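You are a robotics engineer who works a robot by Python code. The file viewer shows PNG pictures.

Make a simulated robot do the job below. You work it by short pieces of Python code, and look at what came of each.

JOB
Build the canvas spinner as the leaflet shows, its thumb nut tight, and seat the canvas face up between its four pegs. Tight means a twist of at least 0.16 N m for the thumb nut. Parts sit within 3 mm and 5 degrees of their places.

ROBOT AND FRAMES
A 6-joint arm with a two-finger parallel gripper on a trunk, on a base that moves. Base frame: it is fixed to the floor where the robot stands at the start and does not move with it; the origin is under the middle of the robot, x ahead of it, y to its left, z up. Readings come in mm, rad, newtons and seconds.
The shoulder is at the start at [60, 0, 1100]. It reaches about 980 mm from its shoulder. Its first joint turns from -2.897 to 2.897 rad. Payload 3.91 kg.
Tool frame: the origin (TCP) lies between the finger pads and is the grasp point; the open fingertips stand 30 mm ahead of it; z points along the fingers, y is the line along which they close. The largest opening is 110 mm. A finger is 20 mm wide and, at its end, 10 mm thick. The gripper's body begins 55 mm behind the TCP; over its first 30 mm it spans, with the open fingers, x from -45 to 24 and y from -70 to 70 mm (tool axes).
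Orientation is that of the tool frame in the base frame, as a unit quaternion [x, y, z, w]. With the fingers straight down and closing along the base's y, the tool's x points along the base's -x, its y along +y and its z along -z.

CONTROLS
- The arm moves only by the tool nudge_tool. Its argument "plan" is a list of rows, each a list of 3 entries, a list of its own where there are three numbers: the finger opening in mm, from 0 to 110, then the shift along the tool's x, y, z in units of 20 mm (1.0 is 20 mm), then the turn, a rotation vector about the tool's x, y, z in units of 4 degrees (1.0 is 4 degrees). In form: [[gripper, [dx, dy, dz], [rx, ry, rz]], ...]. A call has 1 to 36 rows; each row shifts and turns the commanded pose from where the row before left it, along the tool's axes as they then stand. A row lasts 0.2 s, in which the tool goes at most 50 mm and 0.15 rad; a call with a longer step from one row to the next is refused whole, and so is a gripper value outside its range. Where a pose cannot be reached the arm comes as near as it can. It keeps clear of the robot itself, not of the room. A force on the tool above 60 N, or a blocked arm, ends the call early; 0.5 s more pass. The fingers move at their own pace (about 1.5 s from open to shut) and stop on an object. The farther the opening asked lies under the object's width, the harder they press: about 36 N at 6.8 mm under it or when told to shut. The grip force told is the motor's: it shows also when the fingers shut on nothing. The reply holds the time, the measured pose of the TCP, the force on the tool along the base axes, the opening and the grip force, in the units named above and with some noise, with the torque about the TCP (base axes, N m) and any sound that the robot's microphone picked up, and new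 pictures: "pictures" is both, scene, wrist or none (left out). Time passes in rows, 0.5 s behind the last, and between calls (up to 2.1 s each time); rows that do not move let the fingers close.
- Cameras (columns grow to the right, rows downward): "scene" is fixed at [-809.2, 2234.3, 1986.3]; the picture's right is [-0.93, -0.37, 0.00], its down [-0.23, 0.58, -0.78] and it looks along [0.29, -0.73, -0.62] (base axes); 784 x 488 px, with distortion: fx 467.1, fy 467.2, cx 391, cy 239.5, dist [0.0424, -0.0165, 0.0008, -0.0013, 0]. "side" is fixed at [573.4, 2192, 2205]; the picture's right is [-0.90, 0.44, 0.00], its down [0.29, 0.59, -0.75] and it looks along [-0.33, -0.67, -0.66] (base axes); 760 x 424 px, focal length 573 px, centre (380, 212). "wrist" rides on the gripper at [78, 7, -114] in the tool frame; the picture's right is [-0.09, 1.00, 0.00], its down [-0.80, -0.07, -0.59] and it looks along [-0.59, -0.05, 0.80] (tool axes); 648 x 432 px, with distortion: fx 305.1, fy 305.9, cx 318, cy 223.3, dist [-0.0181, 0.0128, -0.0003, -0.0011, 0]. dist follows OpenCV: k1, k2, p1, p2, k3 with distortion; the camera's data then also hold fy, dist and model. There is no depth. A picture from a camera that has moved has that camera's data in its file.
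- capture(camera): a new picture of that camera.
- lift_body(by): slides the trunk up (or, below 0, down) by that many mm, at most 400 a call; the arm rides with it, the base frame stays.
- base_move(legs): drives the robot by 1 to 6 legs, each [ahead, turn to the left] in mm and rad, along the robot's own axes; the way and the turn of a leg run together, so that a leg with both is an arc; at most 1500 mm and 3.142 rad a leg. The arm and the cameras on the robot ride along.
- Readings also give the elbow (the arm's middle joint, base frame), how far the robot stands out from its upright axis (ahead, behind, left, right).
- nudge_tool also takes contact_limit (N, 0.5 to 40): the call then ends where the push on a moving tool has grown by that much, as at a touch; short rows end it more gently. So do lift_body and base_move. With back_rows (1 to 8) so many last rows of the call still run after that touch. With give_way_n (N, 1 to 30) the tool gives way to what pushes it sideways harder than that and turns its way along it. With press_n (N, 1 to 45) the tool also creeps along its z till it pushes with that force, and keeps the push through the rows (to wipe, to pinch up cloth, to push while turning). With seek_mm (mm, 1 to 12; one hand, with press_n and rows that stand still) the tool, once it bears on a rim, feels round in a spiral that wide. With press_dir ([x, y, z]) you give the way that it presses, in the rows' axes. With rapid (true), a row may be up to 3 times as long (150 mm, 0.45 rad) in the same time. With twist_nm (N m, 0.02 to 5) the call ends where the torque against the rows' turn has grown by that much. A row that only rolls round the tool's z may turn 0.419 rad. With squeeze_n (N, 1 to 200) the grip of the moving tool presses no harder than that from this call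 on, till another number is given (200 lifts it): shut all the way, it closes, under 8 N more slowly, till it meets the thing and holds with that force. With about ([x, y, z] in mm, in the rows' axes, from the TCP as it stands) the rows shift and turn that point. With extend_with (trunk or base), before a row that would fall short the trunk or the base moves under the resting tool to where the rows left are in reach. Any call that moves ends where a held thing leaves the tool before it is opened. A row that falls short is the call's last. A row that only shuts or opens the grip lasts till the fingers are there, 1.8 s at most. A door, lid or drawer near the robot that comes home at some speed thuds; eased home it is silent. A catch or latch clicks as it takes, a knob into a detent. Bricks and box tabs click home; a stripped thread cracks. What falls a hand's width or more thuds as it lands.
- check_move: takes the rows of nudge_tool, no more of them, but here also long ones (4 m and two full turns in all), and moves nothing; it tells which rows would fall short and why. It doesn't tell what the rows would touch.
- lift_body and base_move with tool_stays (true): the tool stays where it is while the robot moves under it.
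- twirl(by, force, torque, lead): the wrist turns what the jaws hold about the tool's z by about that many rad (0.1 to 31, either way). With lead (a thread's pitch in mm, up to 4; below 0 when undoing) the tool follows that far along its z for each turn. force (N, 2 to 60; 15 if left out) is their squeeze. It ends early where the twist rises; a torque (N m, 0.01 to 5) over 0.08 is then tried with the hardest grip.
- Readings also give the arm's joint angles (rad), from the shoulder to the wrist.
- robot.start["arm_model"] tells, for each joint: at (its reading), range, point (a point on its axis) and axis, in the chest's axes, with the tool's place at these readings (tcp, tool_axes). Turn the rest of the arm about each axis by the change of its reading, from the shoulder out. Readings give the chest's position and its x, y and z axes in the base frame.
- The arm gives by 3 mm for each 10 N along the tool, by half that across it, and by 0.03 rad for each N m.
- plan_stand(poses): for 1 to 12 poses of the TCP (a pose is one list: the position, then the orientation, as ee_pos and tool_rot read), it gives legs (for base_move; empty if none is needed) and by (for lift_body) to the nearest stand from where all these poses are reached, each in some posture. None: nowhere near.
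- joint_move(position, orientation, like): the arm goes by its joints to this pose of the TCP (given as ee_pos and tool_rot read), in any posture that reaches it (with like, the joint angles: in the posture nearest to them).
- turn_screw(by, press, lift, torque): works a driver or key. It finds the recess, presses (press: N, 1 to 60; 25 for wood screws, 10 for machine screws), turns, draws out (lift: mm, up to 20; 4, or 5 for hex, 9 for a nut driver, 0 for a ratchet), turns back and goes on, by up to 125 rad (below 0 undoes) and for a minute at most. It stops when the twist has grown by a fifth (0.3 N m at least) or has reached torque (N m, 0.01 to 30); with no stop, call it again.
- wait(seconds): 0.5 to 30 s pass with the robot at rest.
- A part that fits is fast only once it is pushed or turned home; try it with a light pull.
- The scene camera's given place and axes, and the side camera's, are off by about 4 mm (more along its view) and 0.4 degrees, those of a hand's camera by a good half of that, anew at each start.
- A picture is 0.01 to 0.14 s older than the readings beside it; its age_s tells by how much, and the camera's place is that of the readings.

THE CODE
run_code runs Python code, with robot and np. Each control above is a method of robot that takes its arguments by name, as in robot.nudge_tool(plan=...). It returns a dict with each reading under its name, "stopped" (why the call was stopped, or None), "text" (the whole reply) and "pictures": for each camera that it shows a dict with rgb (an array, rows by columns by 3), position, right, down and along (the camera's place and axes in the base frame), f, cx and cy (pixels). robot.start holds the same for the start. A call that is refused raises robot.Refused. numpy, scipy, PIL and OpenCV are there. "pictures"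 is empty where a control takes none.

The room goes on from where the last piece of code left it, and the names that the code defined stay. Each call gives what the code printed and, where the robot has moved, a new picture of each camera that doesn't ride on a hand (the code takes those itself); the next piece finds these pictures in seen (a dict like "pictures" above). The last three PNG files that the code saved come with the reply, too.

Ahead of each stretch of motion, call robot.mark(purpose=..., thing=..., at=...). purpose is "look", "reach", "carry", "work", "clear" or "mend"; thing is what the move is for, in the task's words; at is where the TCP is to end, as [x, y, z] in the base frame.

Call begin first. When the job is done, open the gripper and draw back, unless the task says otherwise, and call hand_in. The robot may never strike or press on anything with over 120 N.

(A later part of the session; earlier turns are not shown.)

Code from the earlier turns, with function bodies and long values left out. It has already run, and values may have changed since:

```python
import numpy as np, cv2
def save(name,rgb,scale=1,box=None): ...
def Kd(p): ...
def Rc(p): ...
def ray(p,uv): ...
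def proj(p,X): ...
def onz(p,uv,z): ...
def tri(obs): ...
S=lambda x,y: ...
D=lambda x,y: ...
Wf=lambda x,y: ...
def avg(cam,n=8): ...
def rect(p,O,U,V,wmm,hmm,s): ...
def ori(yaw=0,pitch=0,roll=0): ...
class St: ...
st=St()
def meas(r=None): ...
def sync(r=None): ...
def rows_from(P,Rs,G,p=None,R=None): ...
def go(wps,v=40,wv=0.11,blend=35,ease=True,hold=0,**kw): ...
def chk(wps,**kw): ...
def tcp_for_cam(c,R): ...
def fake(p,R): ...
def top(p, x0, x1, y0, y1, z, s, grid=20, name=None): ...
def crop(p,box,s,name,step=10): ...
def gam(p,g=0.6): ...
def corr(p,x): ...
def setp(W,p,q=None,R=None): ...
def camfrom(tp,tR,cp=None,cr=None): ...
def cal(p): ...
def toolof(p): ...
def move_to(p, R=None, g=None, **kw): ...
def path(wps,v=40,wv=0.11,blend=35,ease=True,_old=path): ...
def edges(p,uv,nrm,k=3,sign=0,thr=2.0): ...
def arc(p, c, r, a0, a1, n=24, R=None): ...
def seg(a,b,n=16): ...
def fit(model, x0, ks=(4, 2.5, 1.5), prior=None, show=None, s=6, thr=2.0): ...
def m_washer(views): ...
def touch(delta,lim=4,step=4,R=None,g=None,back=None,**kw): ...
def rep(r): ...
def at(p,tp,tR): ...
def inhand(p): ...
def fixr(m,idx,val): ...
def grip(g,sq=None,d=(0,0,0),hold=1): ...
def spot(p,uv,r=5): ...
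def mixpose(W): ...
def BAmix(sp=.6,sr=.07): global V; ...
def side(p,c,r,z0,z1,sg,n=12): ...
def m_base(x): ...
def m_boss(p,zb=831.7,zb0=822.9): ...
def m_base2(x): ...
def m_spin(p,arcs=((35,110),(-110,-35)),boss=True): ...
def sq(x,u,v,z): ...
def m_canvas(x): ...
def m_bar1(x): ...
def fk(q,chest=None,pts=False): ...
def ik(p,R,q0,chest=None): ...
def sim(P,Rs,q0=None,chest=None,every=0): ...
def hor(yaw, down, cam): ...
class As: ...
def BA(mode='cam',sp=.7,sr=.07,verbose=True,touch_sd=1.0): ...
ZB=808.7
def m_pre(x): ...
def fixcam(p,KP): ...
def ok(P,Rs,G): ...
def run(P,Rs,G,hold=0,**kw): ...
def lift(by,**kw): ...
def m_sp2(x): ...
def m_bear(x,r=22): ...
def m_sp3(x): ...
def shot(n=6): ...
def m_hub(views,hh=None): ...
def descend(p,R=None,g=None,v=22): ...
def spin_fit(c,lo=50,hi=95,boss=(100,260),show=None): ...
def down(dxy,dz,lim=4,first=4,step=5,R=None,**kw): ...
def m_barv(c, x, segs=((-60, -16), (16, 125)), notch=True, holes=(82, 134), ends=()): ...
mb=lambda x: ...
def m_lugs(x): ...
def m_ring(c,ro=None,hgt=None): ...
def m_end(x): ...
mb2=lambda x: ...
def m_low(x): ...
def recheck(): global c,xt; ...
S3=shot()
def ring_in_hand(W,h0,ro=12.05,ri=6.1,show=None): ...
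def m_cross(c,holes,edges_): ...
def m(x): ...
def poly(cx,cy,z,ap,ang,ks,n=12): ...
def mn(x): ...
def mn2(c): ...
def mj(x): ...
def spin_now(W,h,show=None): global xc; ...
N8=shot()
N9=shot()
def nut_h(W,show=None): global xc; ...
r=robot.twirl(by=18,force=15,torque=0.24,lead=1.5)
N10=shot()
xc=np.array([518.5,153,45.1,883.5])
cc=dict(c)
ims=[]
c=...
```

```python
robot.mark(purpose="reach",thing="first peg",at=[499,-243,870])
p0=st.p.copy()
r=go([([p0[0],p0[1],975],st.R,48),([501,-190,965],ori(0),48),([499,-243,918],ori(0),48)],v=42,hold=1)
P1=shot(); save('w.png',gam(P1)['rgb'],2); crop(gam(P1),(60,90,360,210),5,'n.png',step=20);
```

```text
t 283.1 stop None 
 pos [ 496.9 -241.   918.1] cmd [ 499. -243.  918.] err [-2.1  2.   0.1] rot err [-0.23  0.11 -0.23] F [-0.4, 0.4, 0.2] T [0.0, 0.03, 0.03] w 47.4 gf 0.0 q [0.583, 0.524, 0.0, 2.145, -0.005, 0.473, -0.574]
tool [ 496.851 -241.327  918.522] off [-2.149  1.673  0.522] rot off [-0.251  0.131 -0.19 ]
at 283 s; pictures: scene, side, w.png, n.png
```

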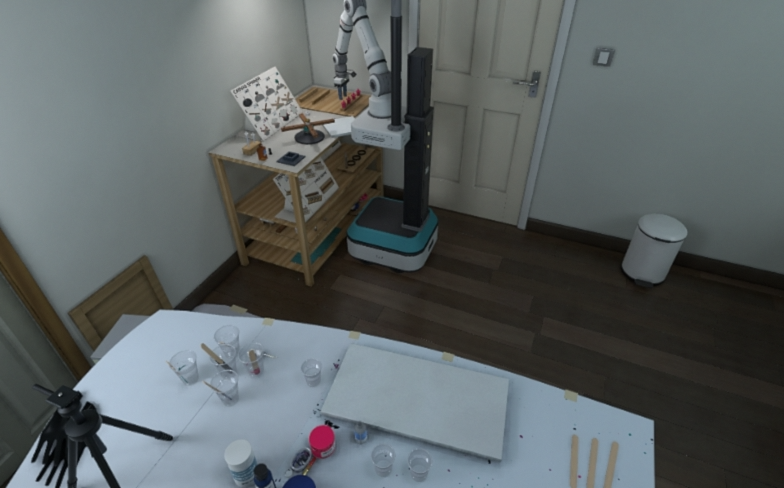

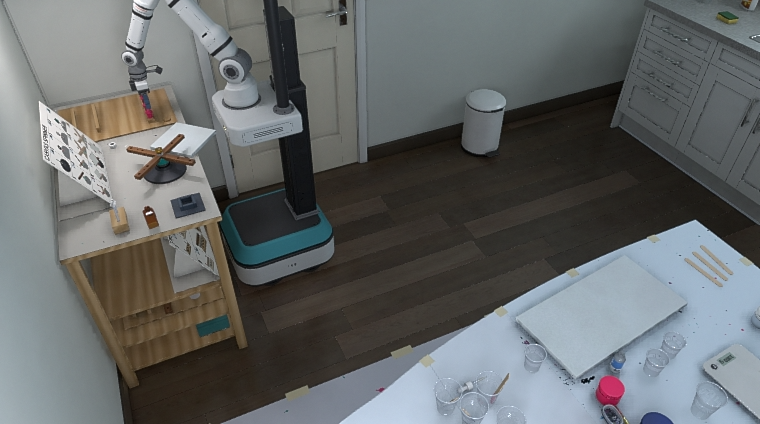

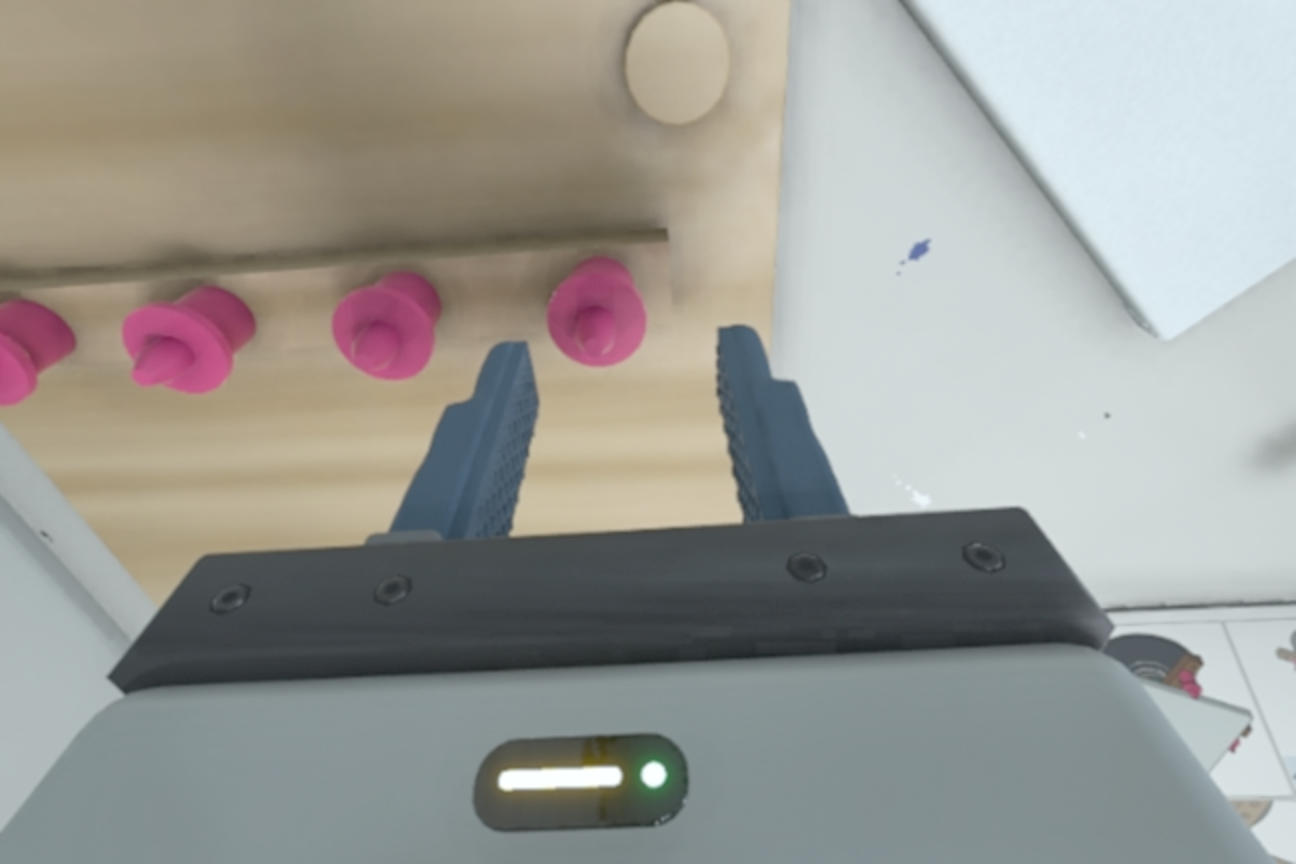

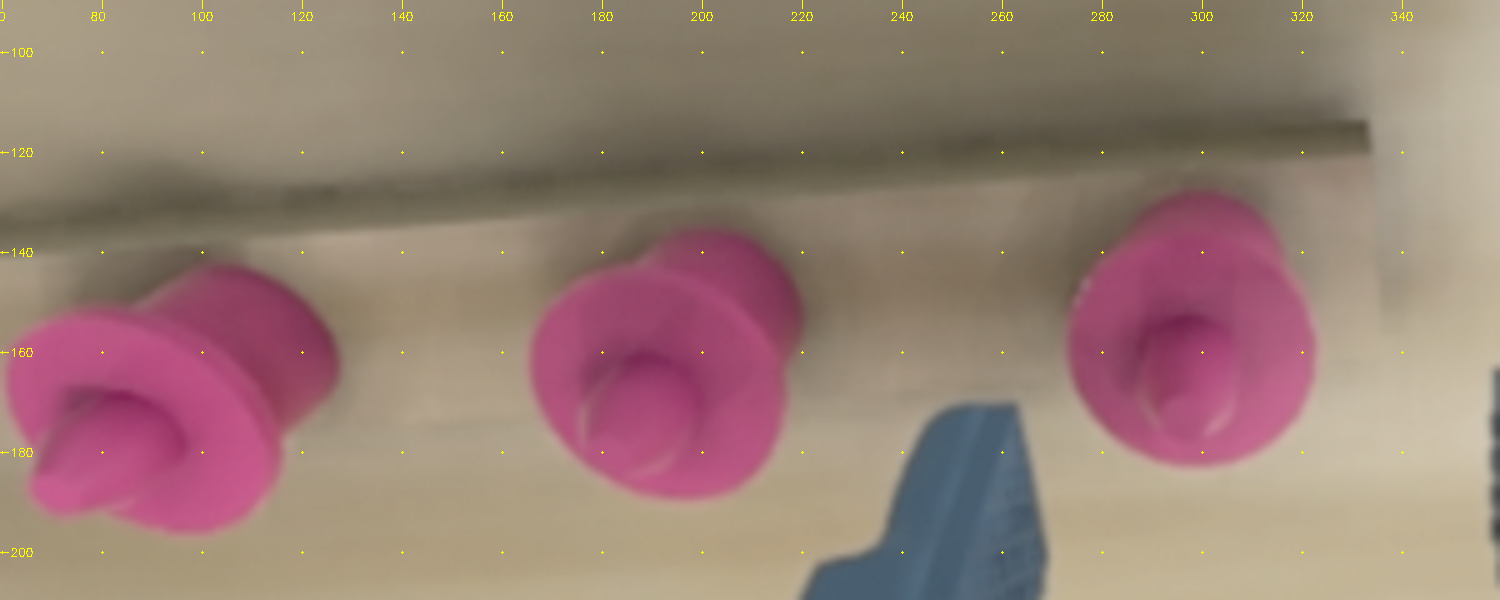

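```python
c=P1['c']
for uv in ([298,159],[191.5,166.5],[88,174]): print(onz(c,np.array(uv,float),850))
for uv in ([333,114],[60,135]): print('rack foot',onz(c,np.array(uv,float),ZB))
for z in (818,820,821,823,825): print(z,onz(c,np.array([333.5,120.]),z),onz(c,np.array([60,140.5]),z))
def mp(x):
    o=[];zf,rf,rb,th,rc=x[6:11]
    for i in range(3):
        X,Y=x[2*i:2*i+2]
        o+=[(c,arc(c,[X,Y,zf],rf,25 if i==2 else 0,85,12)),(c,arc(c,[X,Y,zf],rf,-85,-25 if i==2 else 0,12)),(c,arc(c,[X,Y,zf-th],rf,100,125,6)),(c,arc(c,[X,Y,zf-th],rf,235,260,6)),(c,arc(c,[X,Y,821],rb,125,235,14)),(c,arc(c,[X,Y,zf],rc,120,240,10))]
    return o
x0=np.r_[np.concatenate([onz(c,np.array(uv,float),850)[:2] for uv in ([298,159],[191.5,166.5],[88,174])]),850,16,12,2,6.5]
xp=fit(mp,x0,ks=(5,3,2,1.5),thr=1.0,show='f.png')
```

```text
[ 501.116 -251.772  850.   ]
[ 500.509 -321.893  850.   ]
[ 500.029 -392.809  850.   ]
rack foot [ 487.108 -227.008  808.7  ]
rack foot [ 485.295 -433.165  808.7  ]
818 [ 488.438 -227.065  818.   ] [ 486.474 -427.176  818.   ]
820 [ 487.794 -227.102  820.   ] [ 485.848 -425.343  820.   ]
821 [ 487.472 -227.121  821.   ] [ 485.535 -424.427  821.   ]
823 [ 486.827 -227.158  823.   ] [ 484.909 -422.594  823.   ]
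825 [ 486.182 -227.196  825.   ] [ 484.282 -420.761  825.   ]
fit [ 502.582 -252.102  501.876 -323.03   501.416 -394.299  849.741   15.99    11.863    3.365    6.354] sd [0.143 0.063 0.124 0.138 0.109 0.207 0.256 0.056 0.157 0.442 0.087] med px 0.12 n 174
at 283 s; pictures: f.png
```

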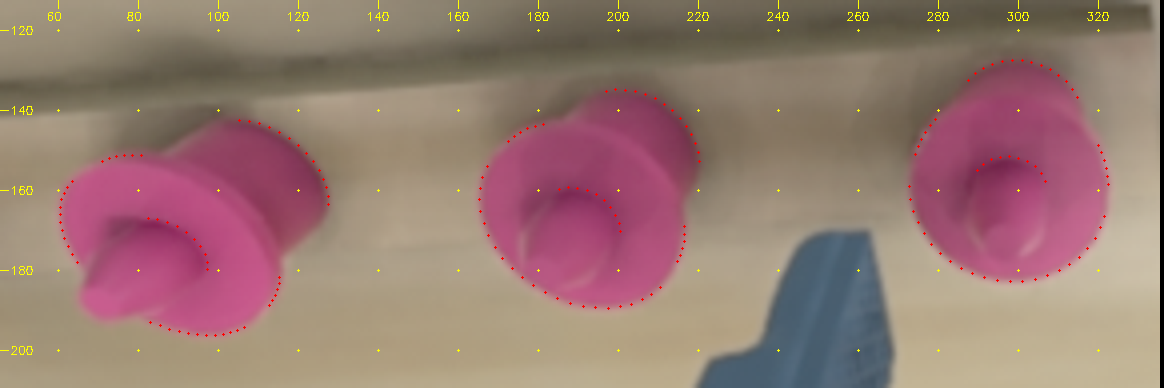

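```python
def peg_in(W,h0,show=None,free=True):
    c=W['c'];T=W['T'];TR=W['TR']; b=T+TR@np.array(h0,float)
    def m(x):
        X,Y,zf=x[:3]
        return [(c,arc(c,[X,Y,zf],16,25,62,10)),(c,arc(c,[X,Y,zf],16,-62,-25,10)),(c,arc(c,[X,Y,zf-3.4],16,115,135,6)),(c,arc(c,[X,Y,zf-3.4],16,225,245,6)),(c,arc(c,[X,Y,zf-28.7],11.9,150,210,12)),(c,arc(c,[X,Y,zf],6.35,120,240,12))]
    x=fit(m,b,ks=(6,4,2,1.5),thr=1.0,show=show,prior=[9,9,2 if free else .01])
    h=TR.T@(x-T); print('flange in tool',h); return h
r=go([([502.4,-251.6,896],ori(0),48),([502.4,-251.8,869],ori(0),48)],v=20,blend=10,hold=1)
P2=shot(); h=peg_in(P2,P2['TR'].T@(np.array([502.6,-252.1,849.7])-P2['T']),'f.png')
```

```text
t 284.7 stop None 
 pos [ 506.  -250.8  867.8] cmd [ 502.4 -251.8  869. ] err [ 3.6  1.  -1.2] rot err [ 0.34 -0.11  0.23] F [0.2, 0.0, 0.5] T [0.0, 0.0, -0.01] w 47.4 gf 0.0 q [0.595, 0.658, 0.0, 2.098, 0.01, 0.389, -0.609]
tool [ 506.118 -251.009  868.359] off [ 3.718  0.791 -0.641] rot off [ 0.289 -0.012  0.155]
fit [ 503.037 -250.935  850.877] sd [0.156 0.057 0.253] med px 0.21 n 53
flange in tool [ 3.084 -0.006 17.482]
at 285 s; pictures: scene, side, f.png
```

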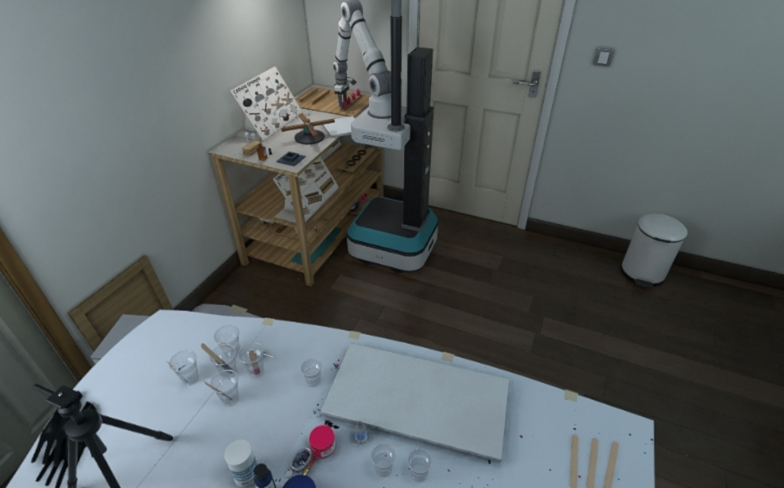

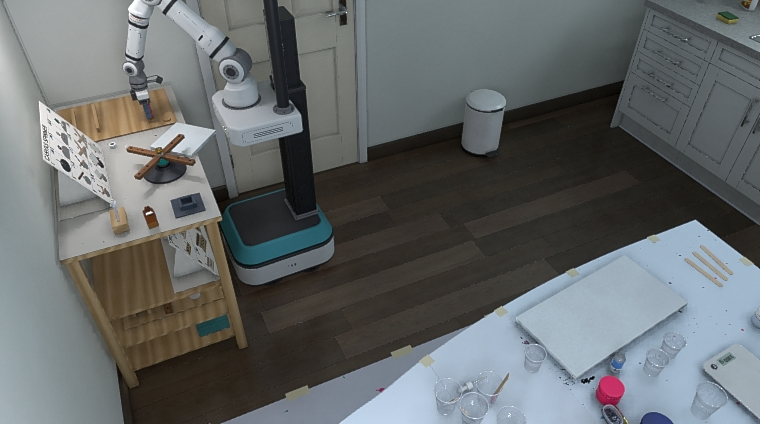

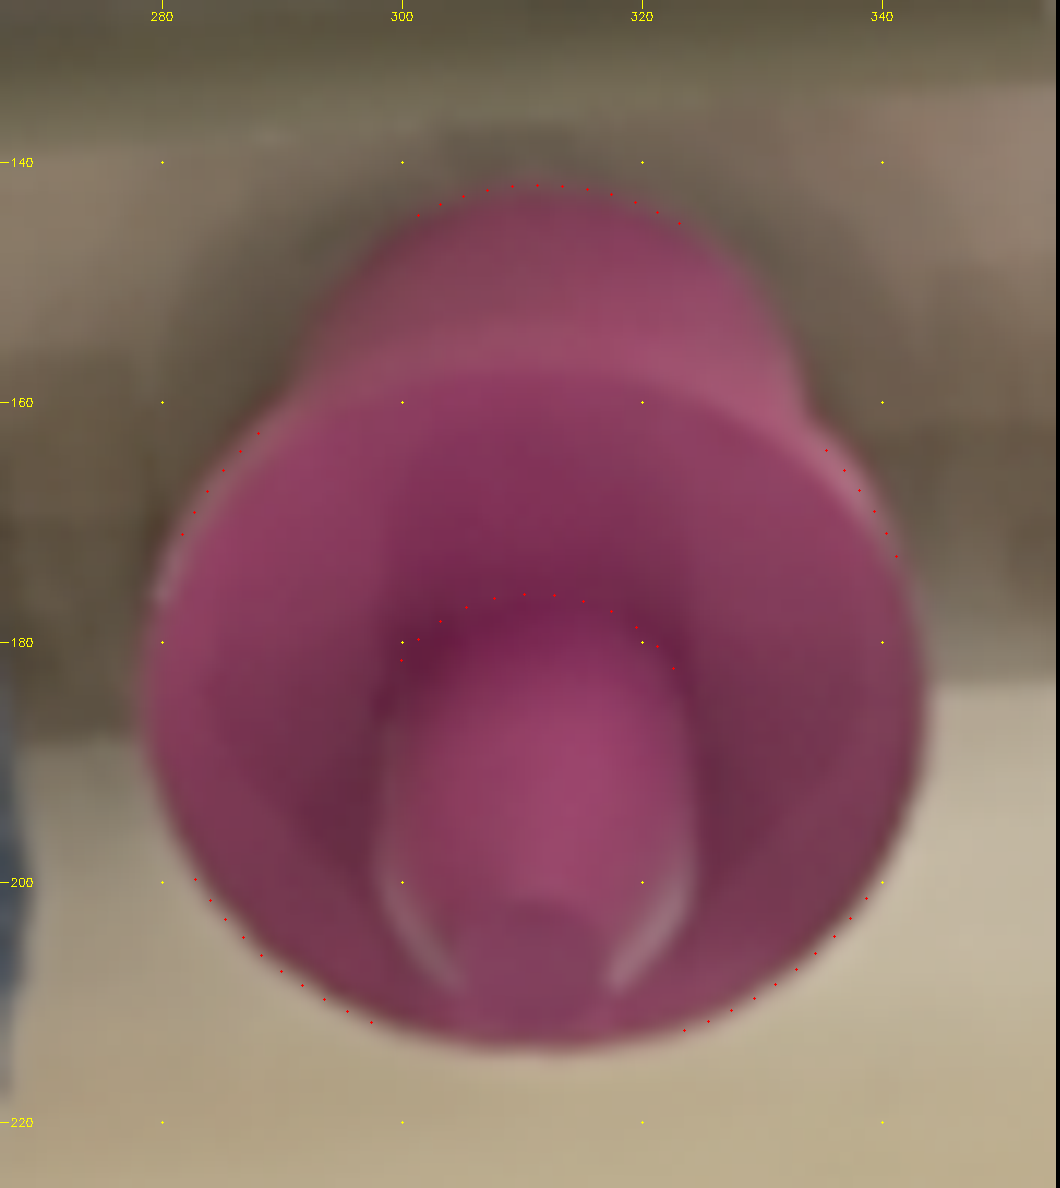

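```python
r=grip(0,sq=25,d=P2['TR']@np.array([2.0,0,0]),hold=3)
P3=shot(); hp=peg_in(P3,[1,0,17.5],'f.png')
```

```text
t 285.7 stop None 
 pos [ 502.9 -251.1  868.5] cmd [ 504.118 -251.014  868.359] err [-1.2 -0.1  0.1] rot err [ 0.06 -0.1  -0.04] F [-0.7, 1.0, 0.8] T [-0.04, -0.03, 0.0] w 30.8 gf 22.7 q [0.599, 0.656, 0.0, 2.103, 0.009, 0.386, -0.611]
   {'mean force': [-0.25, 0.0, 0.33]}
tool [ 503.153 -251.552  868.771] off [-0.964 -0.538  0.412] rot off [-0.085  0.045 -0.005]
fit [ 502.477 -251.652  851.546] sd [0.158 0.05  0.252] med px 0.12 n 49
flange in tool [ 0.667 -0.159 17.225]
at 286 s; pictures: scene, side, f.png
```

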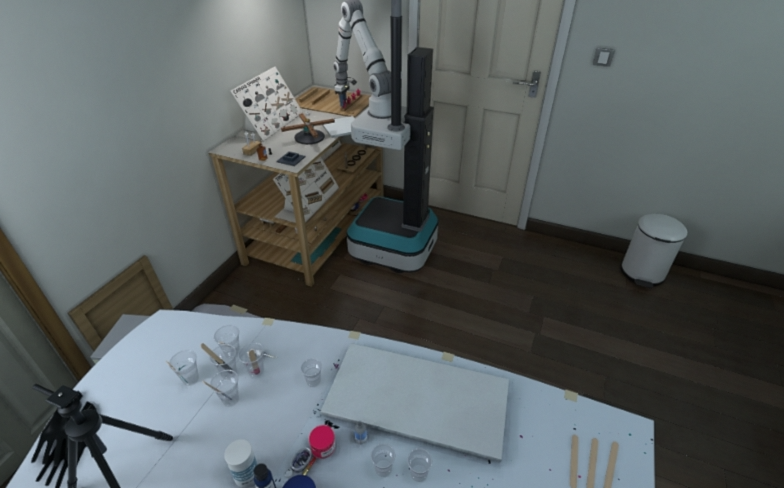

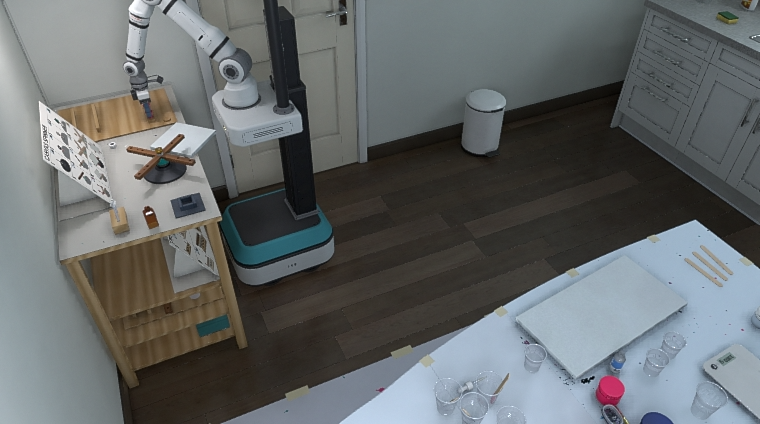

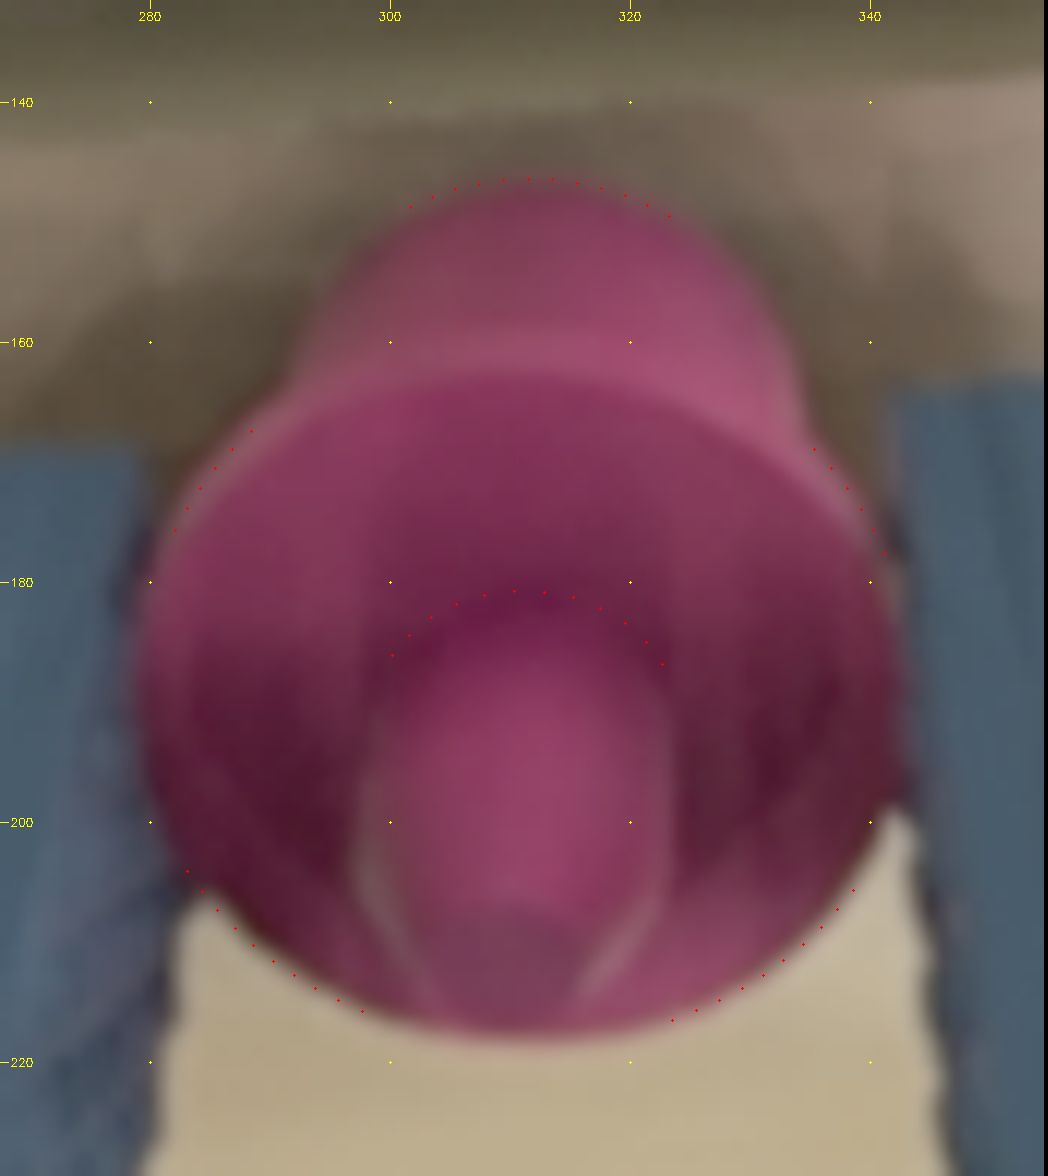

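```python
def carry_peg(tgt,zc=978,zh=957,via=None):
    p0=st.p.copy(); R=st.R.copy()
    P=[p0+[0,0,z] for z in (3,8,15,25)]; 
    keep=(st.p.copy(),st.R.copy()); st.p=P[-1].copy()
    w=[([p0[0],p0[1],zc-15],R,0)]+([(via,ori(0),0)] if via is not None else [])+[([tgt[0],tgt[1],zc],ori(0),0),([tgt[0],tgt[1],zh],ori(0),0)]
    P2_,R2_,G2_=path(w,42,.11,30,True); st.p,st.R=keep
    P=P+list(P2_); Rs=[R]*4+list(R2_); print(len(P),np.round(np.linalg.norm(np.diff([p0]+P,axis=0),axis=1)))
    return run(P,Rs,[0]*len(P),hold=1)
robot.mark(purpose="carry",thing="first peg",at=[594,229,930])
r=carry_peg((594,229),via=[580,-20,980])
P4=shot(); save('w.png',gam(P4)['rgb'],2); hp2=peg_in(P4,hp,'f.png')
```

```text
20 [ 3.  5.  7. 10. 14. 31. 30. 40. 41. 41. 41. 41. 41. 41. 41. 41. 41. 41. 25. 14.]
t 290.2 stop None 
 pos [590.7 226.8 957. ] cmd [594. 229. 957.] err [-3.3 -2.2  0. ] rot err [ 0.34 -0.11  0.11] F [0.7, 0.0, 0.0] T [-0.01, -0.02, 0.0] w 30.7 gf 22.3 q [-0.461, 0.569, 0.0, 1.89, 0.009, 0.679, 0.452]
tool [590.517 226.918 957.213] off [-3.483 -2.082  0.213] rot off [ 0.282 -0.015  0.055]
fit [590.068 226.905 939.778] sd [0.133 0.05  0.226] med px 0.14 n 49
flange in tool [ 0.454 -0.098 17.434]
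at 290 s; pictures: scene, side, w.png, f.png
```

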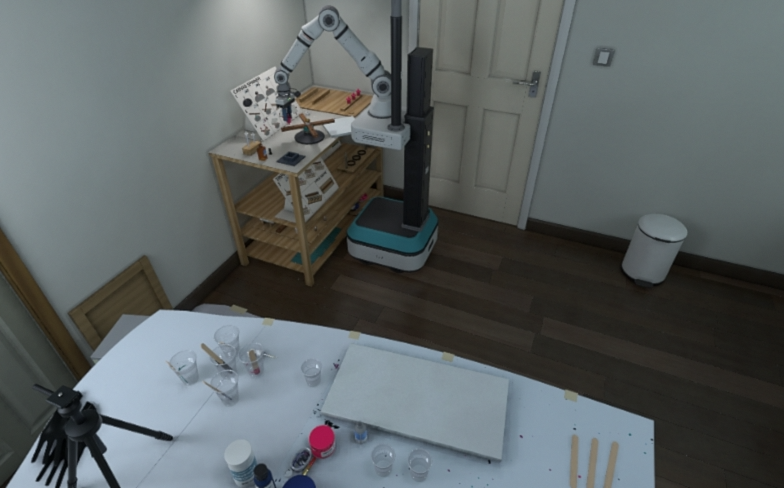

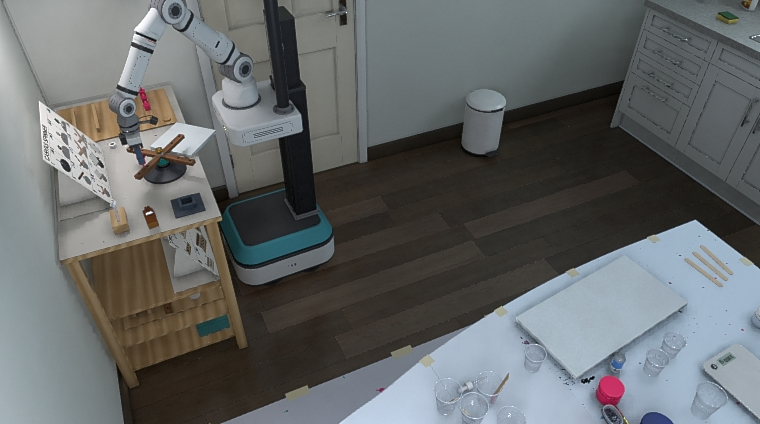

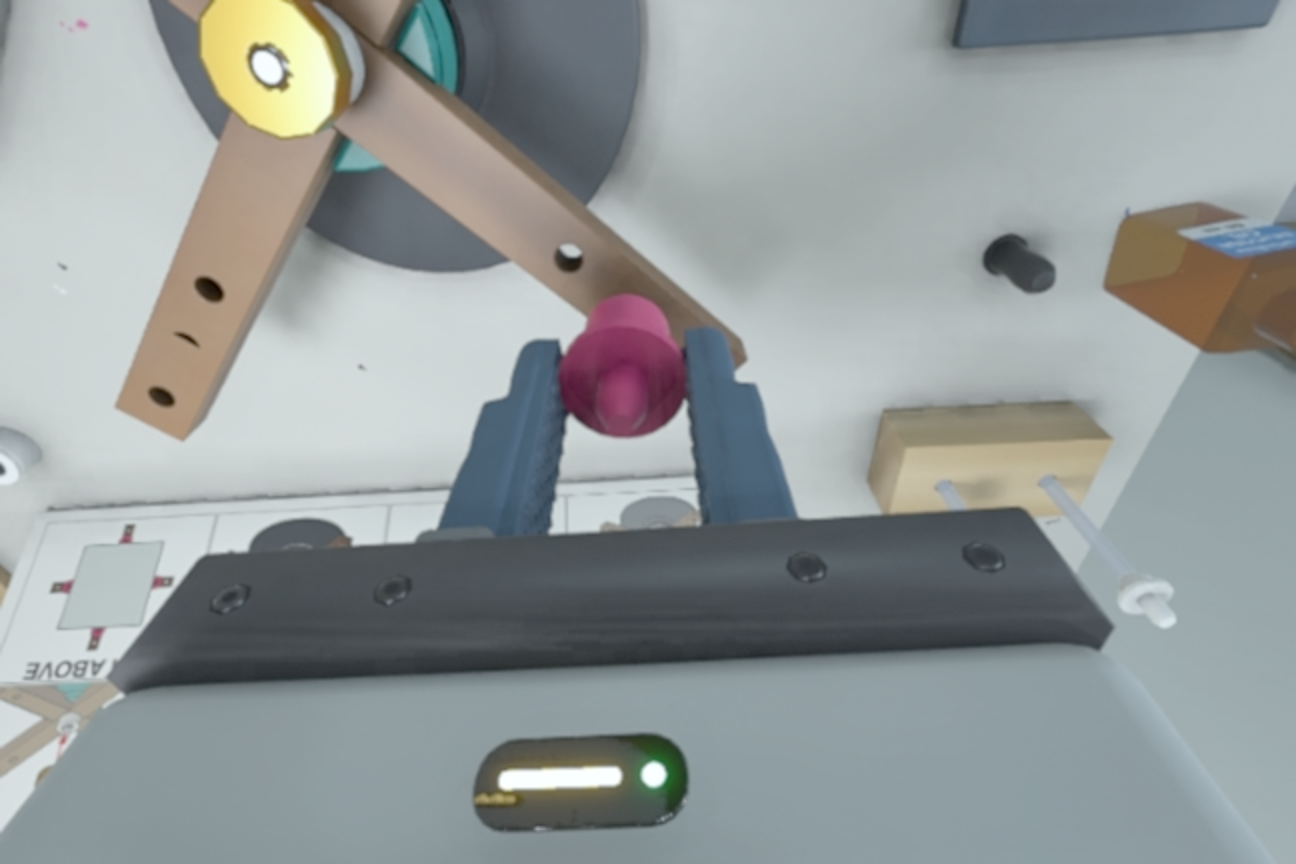

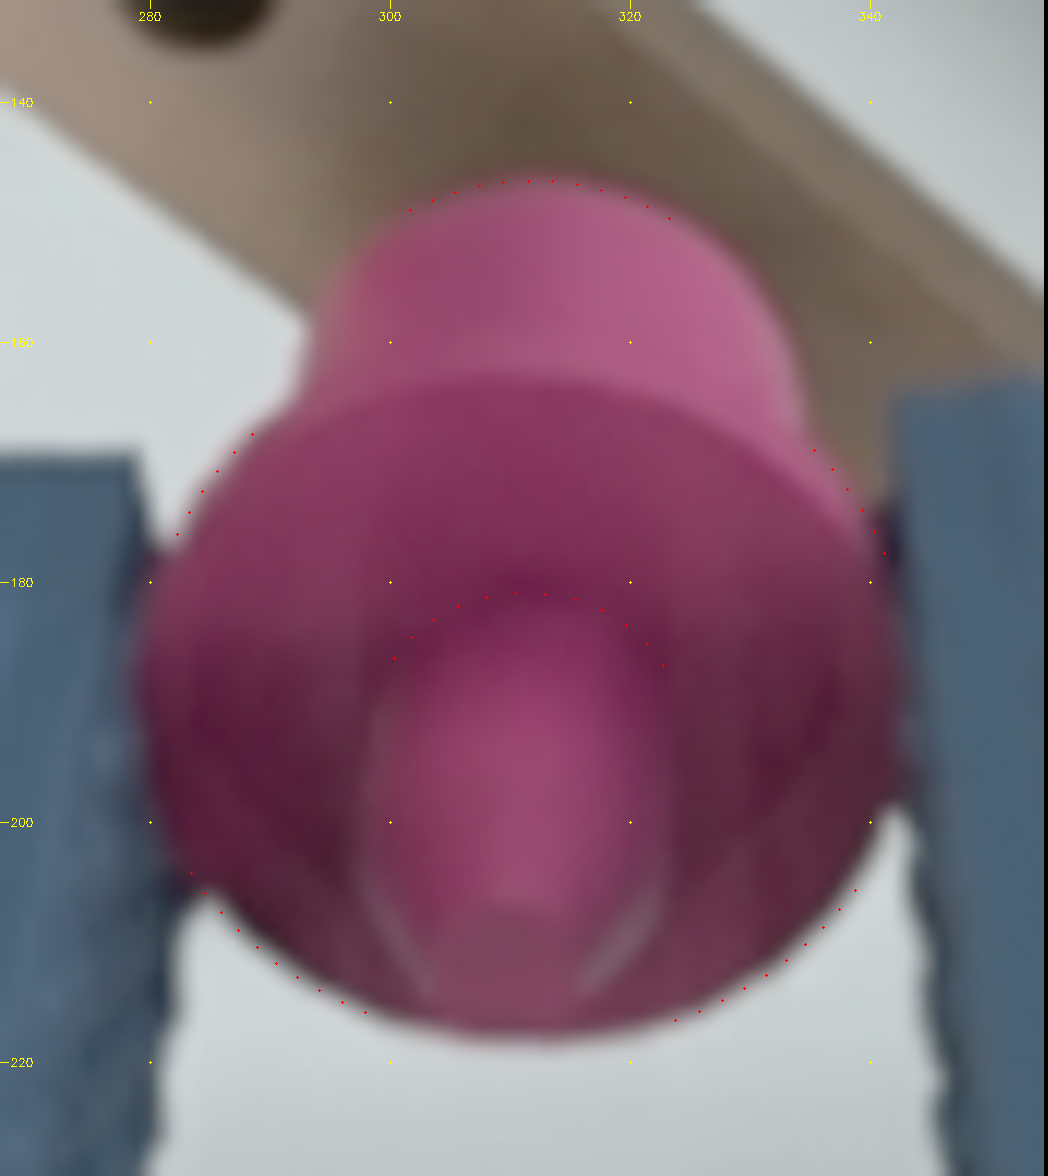

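```python
from matplotlib.path import Path as MP
```

```text
Traceback (most recent call last):
  File "code119", line 1, in <module>
    from matplotlib.path import Path as MP
ModuleNotFoundError: No module named 'matplotlib'
at 290 s; pictures: none, as the robot has not moved
```

```python
HAND=np.array([[0,275],[100,270],[205,262],[235,195],[250,162],[282,158],[292,140],[332,138],[342,155],[365,158],[385,188],[405,252],[520,246],[648,246],[648,432],[0,432]],np.int32)
placed=[]
def vismask(c,x):
    M=np.ones((432,648),np.uint8); M[:6]=0; M[:,:6]=0; M[:,-6:]=0; cv2.fillPoly(M,[HAND],0)
    def blob(o,parts):
        U=np.vstack([proj(c,arc(c,[o[0],o[1],x[3]+z],r,-180,180,16)) for r,z in parts])
        if np.isfinite(U).all() and abs(U).max()<3000: cv2.fillConvexPoly(M,cv2.convexHull(U.astype(np.int32)),0)
    blob(x[:2],[(14,0),(17,14),(17,25)])
    for u,v in placed: blob(sq(x,u,v,0),[(14,0),(18,26),(18,30),(5,50)])
    return M
def cross_fit(W,show=None,ks=(6,4,2,1.5)):
    global xc
    c=W['c']; M=vismask(c,xc)
    def vis(P):
        d=(P-c['position'])@c['along']; U=np.round(proj(c,P)).astype(int)
        return (d>60)&(U[:,0]>=0)&(U[:,0]<648)&(U[:,1]>=0)&(U[:,1]<432)&(M[np.clip(U[:,1],0,431),np.clip(U[:,0],0,647)]>0)&(((P-c['position'])@c['along'])/np.linalg.norm(P-c['position'],axis=1)>.6)
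    holes=[(u,v) for u,v in [(82,0),(-82,0),(0,82),(0,-82),(134,0),(-134,0),(0,134),(0,-134)] if vis(arc(c,sq(xc,u,v,xc[3]),4.6,-180,180,14)).all()]
    a=np.radians(xc[2]); d=c['position'][:2]-xc[:2]; cu,cv_=d@[np.cos(a),np.sin(a)],d@[-np.sin(a),np.cos(a)]
    E=[]
    for s in(1,-1):
        for sg in(1,-1):
            for t0,t1 in((30,65),(65,100),(100,140)):
                if s*cv_<11: E.append((sg*t0,s*12,sg*t1,s*12))
                if s*cu<11: E.append((s*12,sg*t0,s*12,sg*t1))
    E=[e for e in E if vis(seg(sq(xc,e[0],e[1],xc[3]),sq(xc,e[2],e[3],xc[3]),12)).all()]
    tip=[]
    m0=m_cross(c,holes,E)
    xc=fit(m0,xc,ks=ks,thr=1.2,show=show,prior=[5,5,5,1.5]); return holes
def hole_corr(W,uv,h,show=None):
    holes=cross_fit(W,show); c=W['c']; u,v=uv; tg=sq(xc,u,v,xc[3]); out=[tg[:2]]
    for k in(82,134):
        hh=(int(np.sign(u))*k,int(np.sign(v))*k)
        if hh in holes:
            o=sq(xc,*hh,xc[3]); y=fit(lambda y:[(c,arc(c,[y[0],y[1],xc[3]],y[2],-180,180,20))],[o[0],o[1],4.2],ks=(2,1.5),thr=1.2); out.append(tg[:2]+y[:2]-o[:2])
    b=W['T']+W['TR']@(h+[0,0,28.7]); bp=W['T']+W['TR']@(h+[0,0,40])
    print('corr',[np.round(o-bp[:2],2) for o in out],'body bottom over bar',round(b[2]-xc[3],2)); return np.mean(out,0)-bp[:2],b[2]-xc[3]
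xc=np.array([518.5,153,45.3,883.5]); d,hgt=hole_corr(P4,(107,0),hp2,'f.png')
```

```text
fit [518.686 152.274  45.221 883.882] sd [0.046 0.108 0.035 0.141] med px 0.1 n 94
fit [576.452 210.245   4.433] sd [0.061 0.065 0.045] med px 0.04 n 20
corr [array([3.98, 1.12]), array([3.98, 0.89])] body bottom over bar 27.2
at 290 s; pictures: f.png
```

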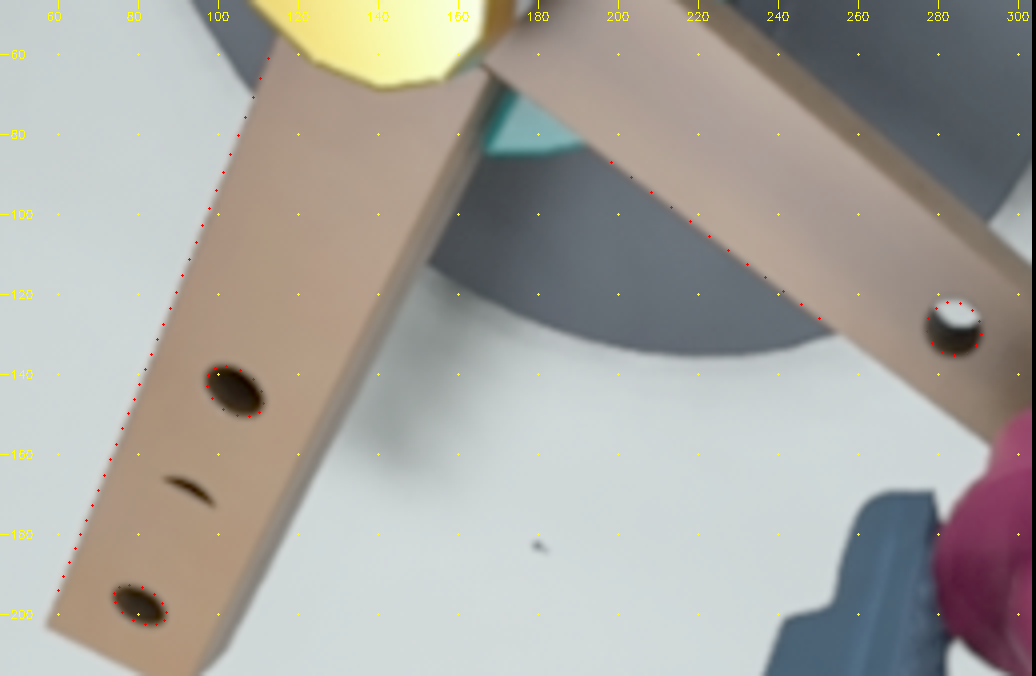

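```python
def shift(d,dz,n=2,hold=1,**kw):
    p0=st.p.copy(); return run([p0+np.array([d[0],d[1],-dz])*(i+1)/n for i in range(n)],[ori(0)]*n,[st.g]*n,hold=hold,**kw)
r=shift(d*0.85,9,3)
P5=shot(); d,hgt=hole_corr(P5,(107,0),hp2)
```

```text
t 291.2 stop None 
 pos [595.8 228.3 947.1] cmd [593.9   227.772 948.213] err [ 1.9  0.5 -1.1] rot err [-0.23 -0.23  0.11] F [-0.6, -0.1, -0.6] T [-0.02, 0.02, -0.02] w 30.7 gf 22.2 q [-0.461, 0.595, 0.0, 1.878, -0.005, 0.668, 0.463]
tool [595.811 227.5   947.766] off [ 1.911 -0.272 -0.446] rot off [-0.222 -0.08   0.105]
fit [518.795 152.704  45.248 884.664] sd [0.042 0.099 0.034 0.127] med px 0.1 n 93
fit [576.556 210.674   4.442] sd [0.061 0.064 0.044] med px 0.06 n 20
corr [array([-1.31,  1.51]), array([-1.28,  1.25])] body bottom over bar 16.97
at 291 s; pictures: scene, side
```

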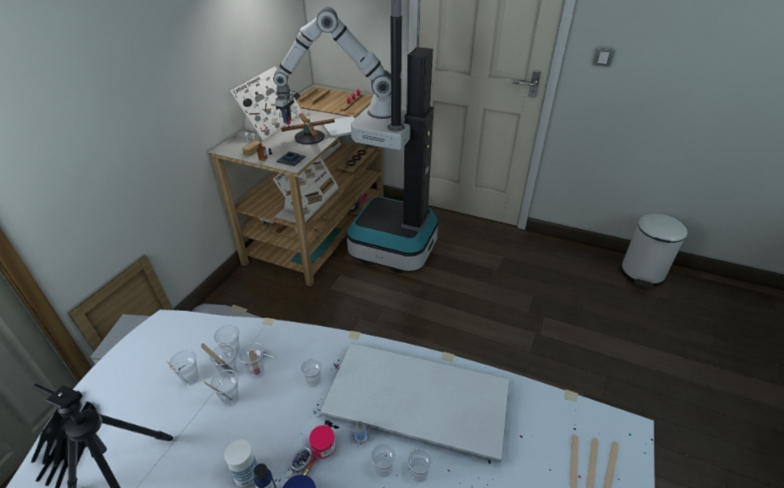

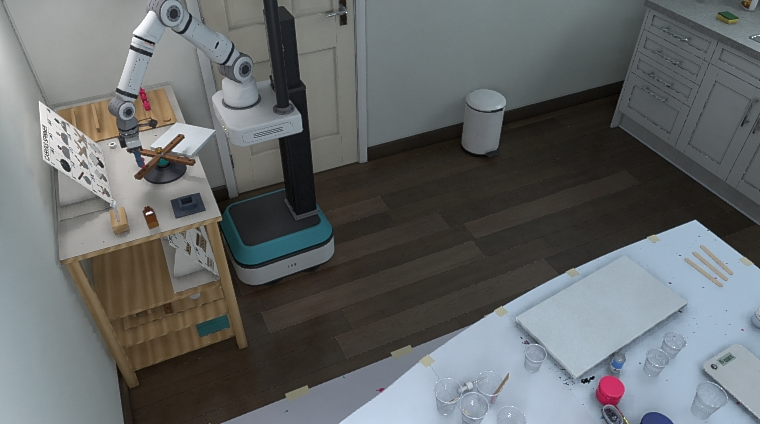

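```python
r=shift(d*0.75,0,1,hold=11,press_n=3)
P6=shot(); hp3=peg_in(P6,hp2,'f.png'); d,hgt=hole_corr(P6,(107,0),hp3); save('w.png',gam(P6)['rgb'][80:250,220:420],6)
```

```text
t 294.1 stop None 
 pos [594.4 229.5 933.1] cmd [594.839 228.535 947.766] err [ -0.4   1.  -14.7] rot err [-0.23 -0.23  0.11] F [0.0, -0.3, 0.2] T [0.01, 0.01, 0.03] w 30.7 gf 22.7 q [-0.463, 0.618, 0.0, 1.881, -0.005, 0.642, 0.466]
   {'mean force': [-0.1, -0.06, -0.2]}
tool [594.466 229.257 933.881] off [ -0.373   0.722 -13.885] rot off [-0.15  -0.15   0.104]
fit [594.164 229.043 916.378] sd [0.133 0.051 0.224] med px 0.13 n 50
flange in tool [ 0.348 -0.167 17.502]
fit [518.404 153.423  45.299 883.111] sd [0.05  0.116 0.043 0.119] med px 0.12 n 82
fit [576.098 211.497   4.481] sd [0.055 0.06  0.041] med px 0.07 n 20
corr [array([-0.6 ,  0.54]), array([-0.59,  0.33])] body bottom over bar 4.57
at 294 s; pictures: scene, side, f.png, w.png
```

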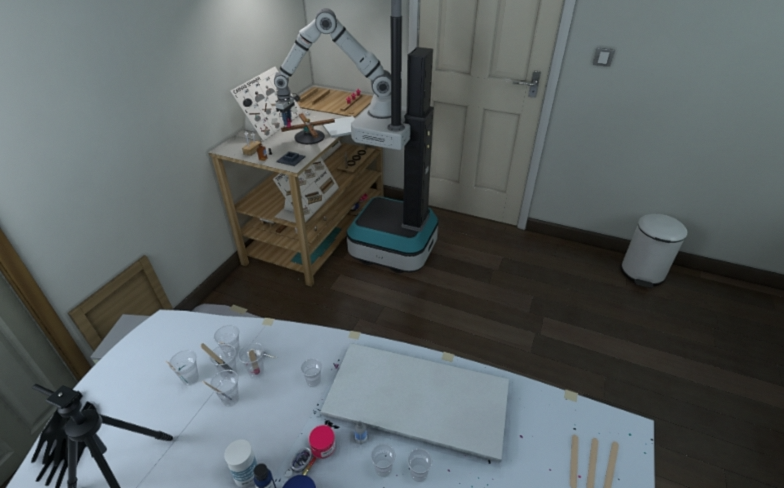

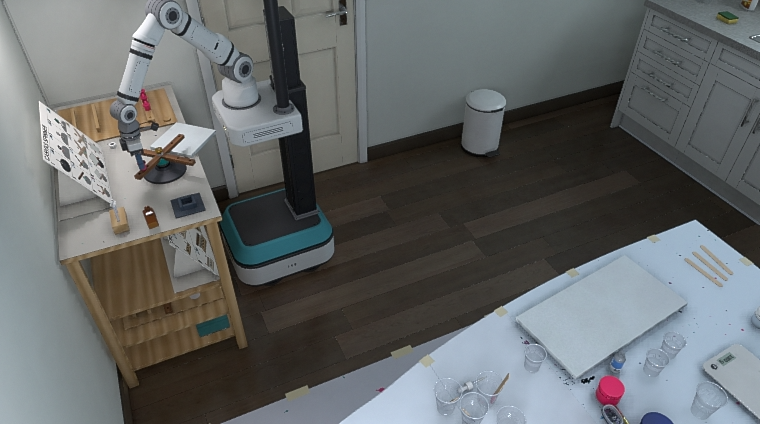

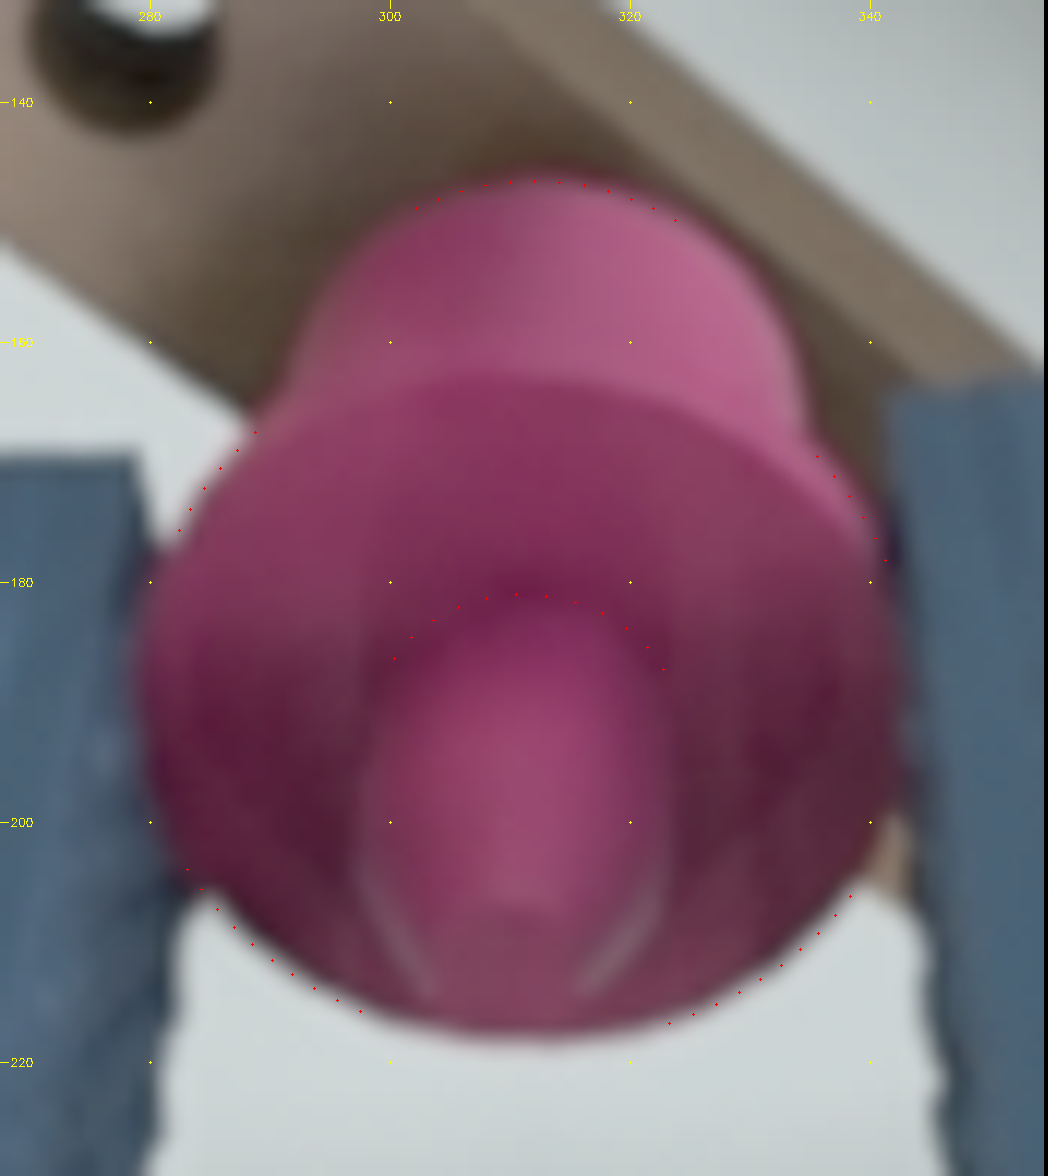

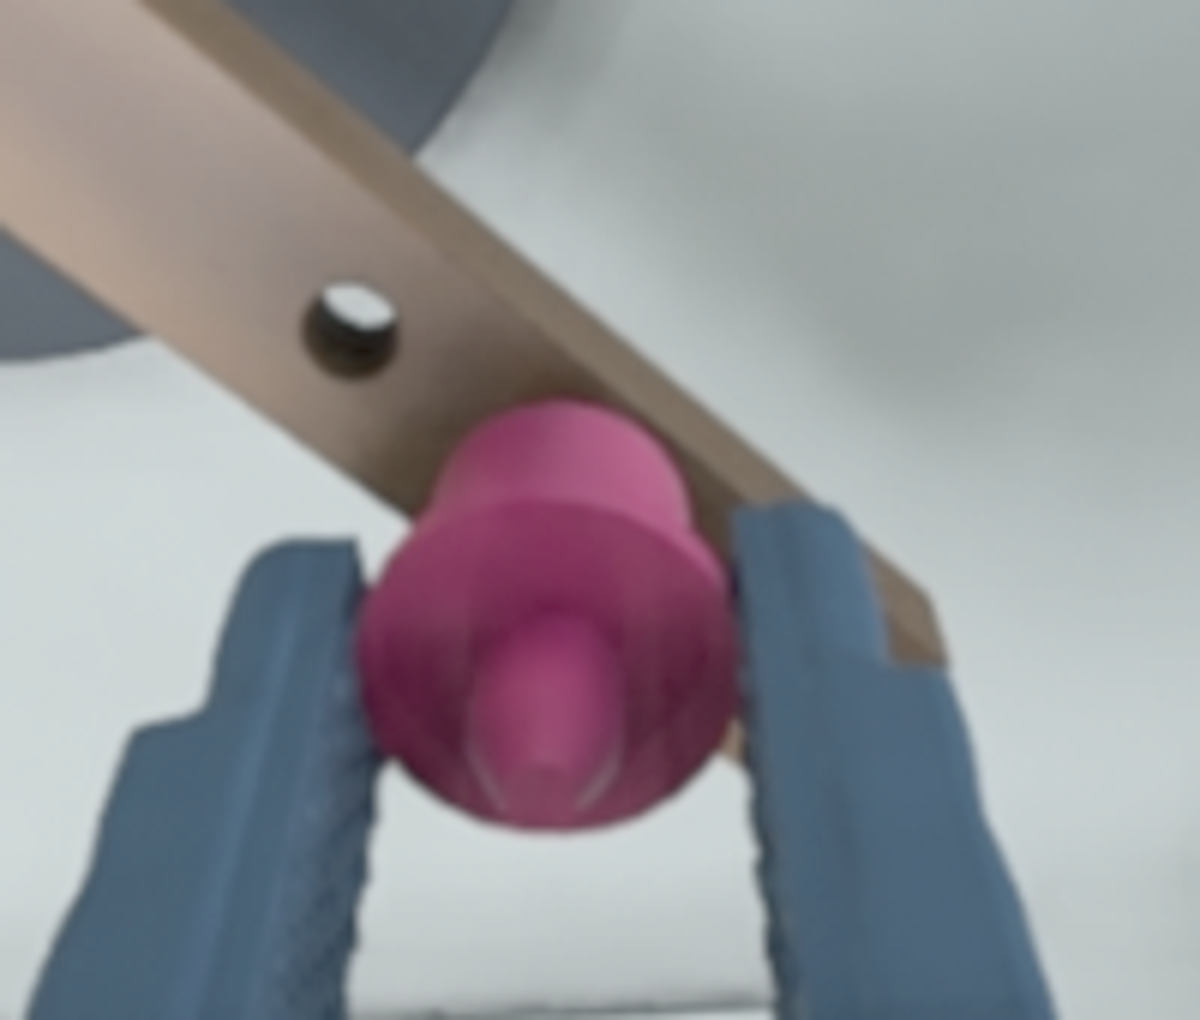

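```python
r=shift(d*0.5,0,1,hold=7,press_n=4); print(r['text'])
P7=shot(); hp3=peg_in(P7,hp2); d,hgt=hole_corr(P7,(107,0),hp3); save('w.png',gam(P7)['rgb'][80:250,220:420],6)
```

```text
t 295.8 stop None 
 pos [593.5 229.5 925.2] cmd [594.17  229.473 933.881] err [-0.7  0.  -8.7] rot err [ 0.34  0.   -0.46] F [0.4, 0.7, 2.7] T [0.01, 0.02, 0.01] w 30.7 gf 22.6 q [-0.459, 0.634, 0.0, 1.883, 0.009, 0.621, 0.459]
   {'mean force': [-0.03, -0.04, 0.34]}
t: 295.8
ee_pos: [593.5, 229.5, 925.2]
tool_rot: [0.004, 1.0, 0.003, 0.0]
contact_force: [0.4, 0.7, 2.7]
mean force: [-0.03, -0.04, 0.34]
wrist_torque: [0.01, 0.02, 0.01]
width: 30.7
grasp_force: 22.6
joint angles: [-0.459, 0.634, 0.0, 1.883, 0.009, 0.621, 0.459]
elbow: [374.8, 120.5, 1408.4]
joints allow a turn about the tool's z of: [2.443, -3.491]
trunk travel left (down, up): [-533.0, 77.0]
robot x, y, heading: [75.7, 1.5, 0.001]
stands out: [580.0, 260.0, 285.0, 263.0]
chest position: [74.6, -1.1, 1109.2]
chest axes: [[1.0, 0.0001, -0.0001], [-0.0001, 1.0, 0.0], [0.0001, 0.0, 1.0]]
tool [593.934 228.96  925.021] off [-0.236 -0.513 -8.86 ] rot off [ 0.3    0.062 -0.417]
fit [593.591 228.963 907.428] sd [0.144 0.051 0.238] med px 0.16 n 49
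flange in tool [ 0.324 -0.091 17.593]
fit [517.2   153.621  45.724 884.41 ] sd [0.053 0.099 0.042 0.105] med px 0.25 n 82
fit [574.263 212.406   4.332] sd [0.055 0.055 0.039] med px 0.07 n 20
corr [array([-1.65,  1.06]), array([-1.83,  1.13])] body bottom over bar -5.68
at 296 s; pictures: scene, side, w.png
```

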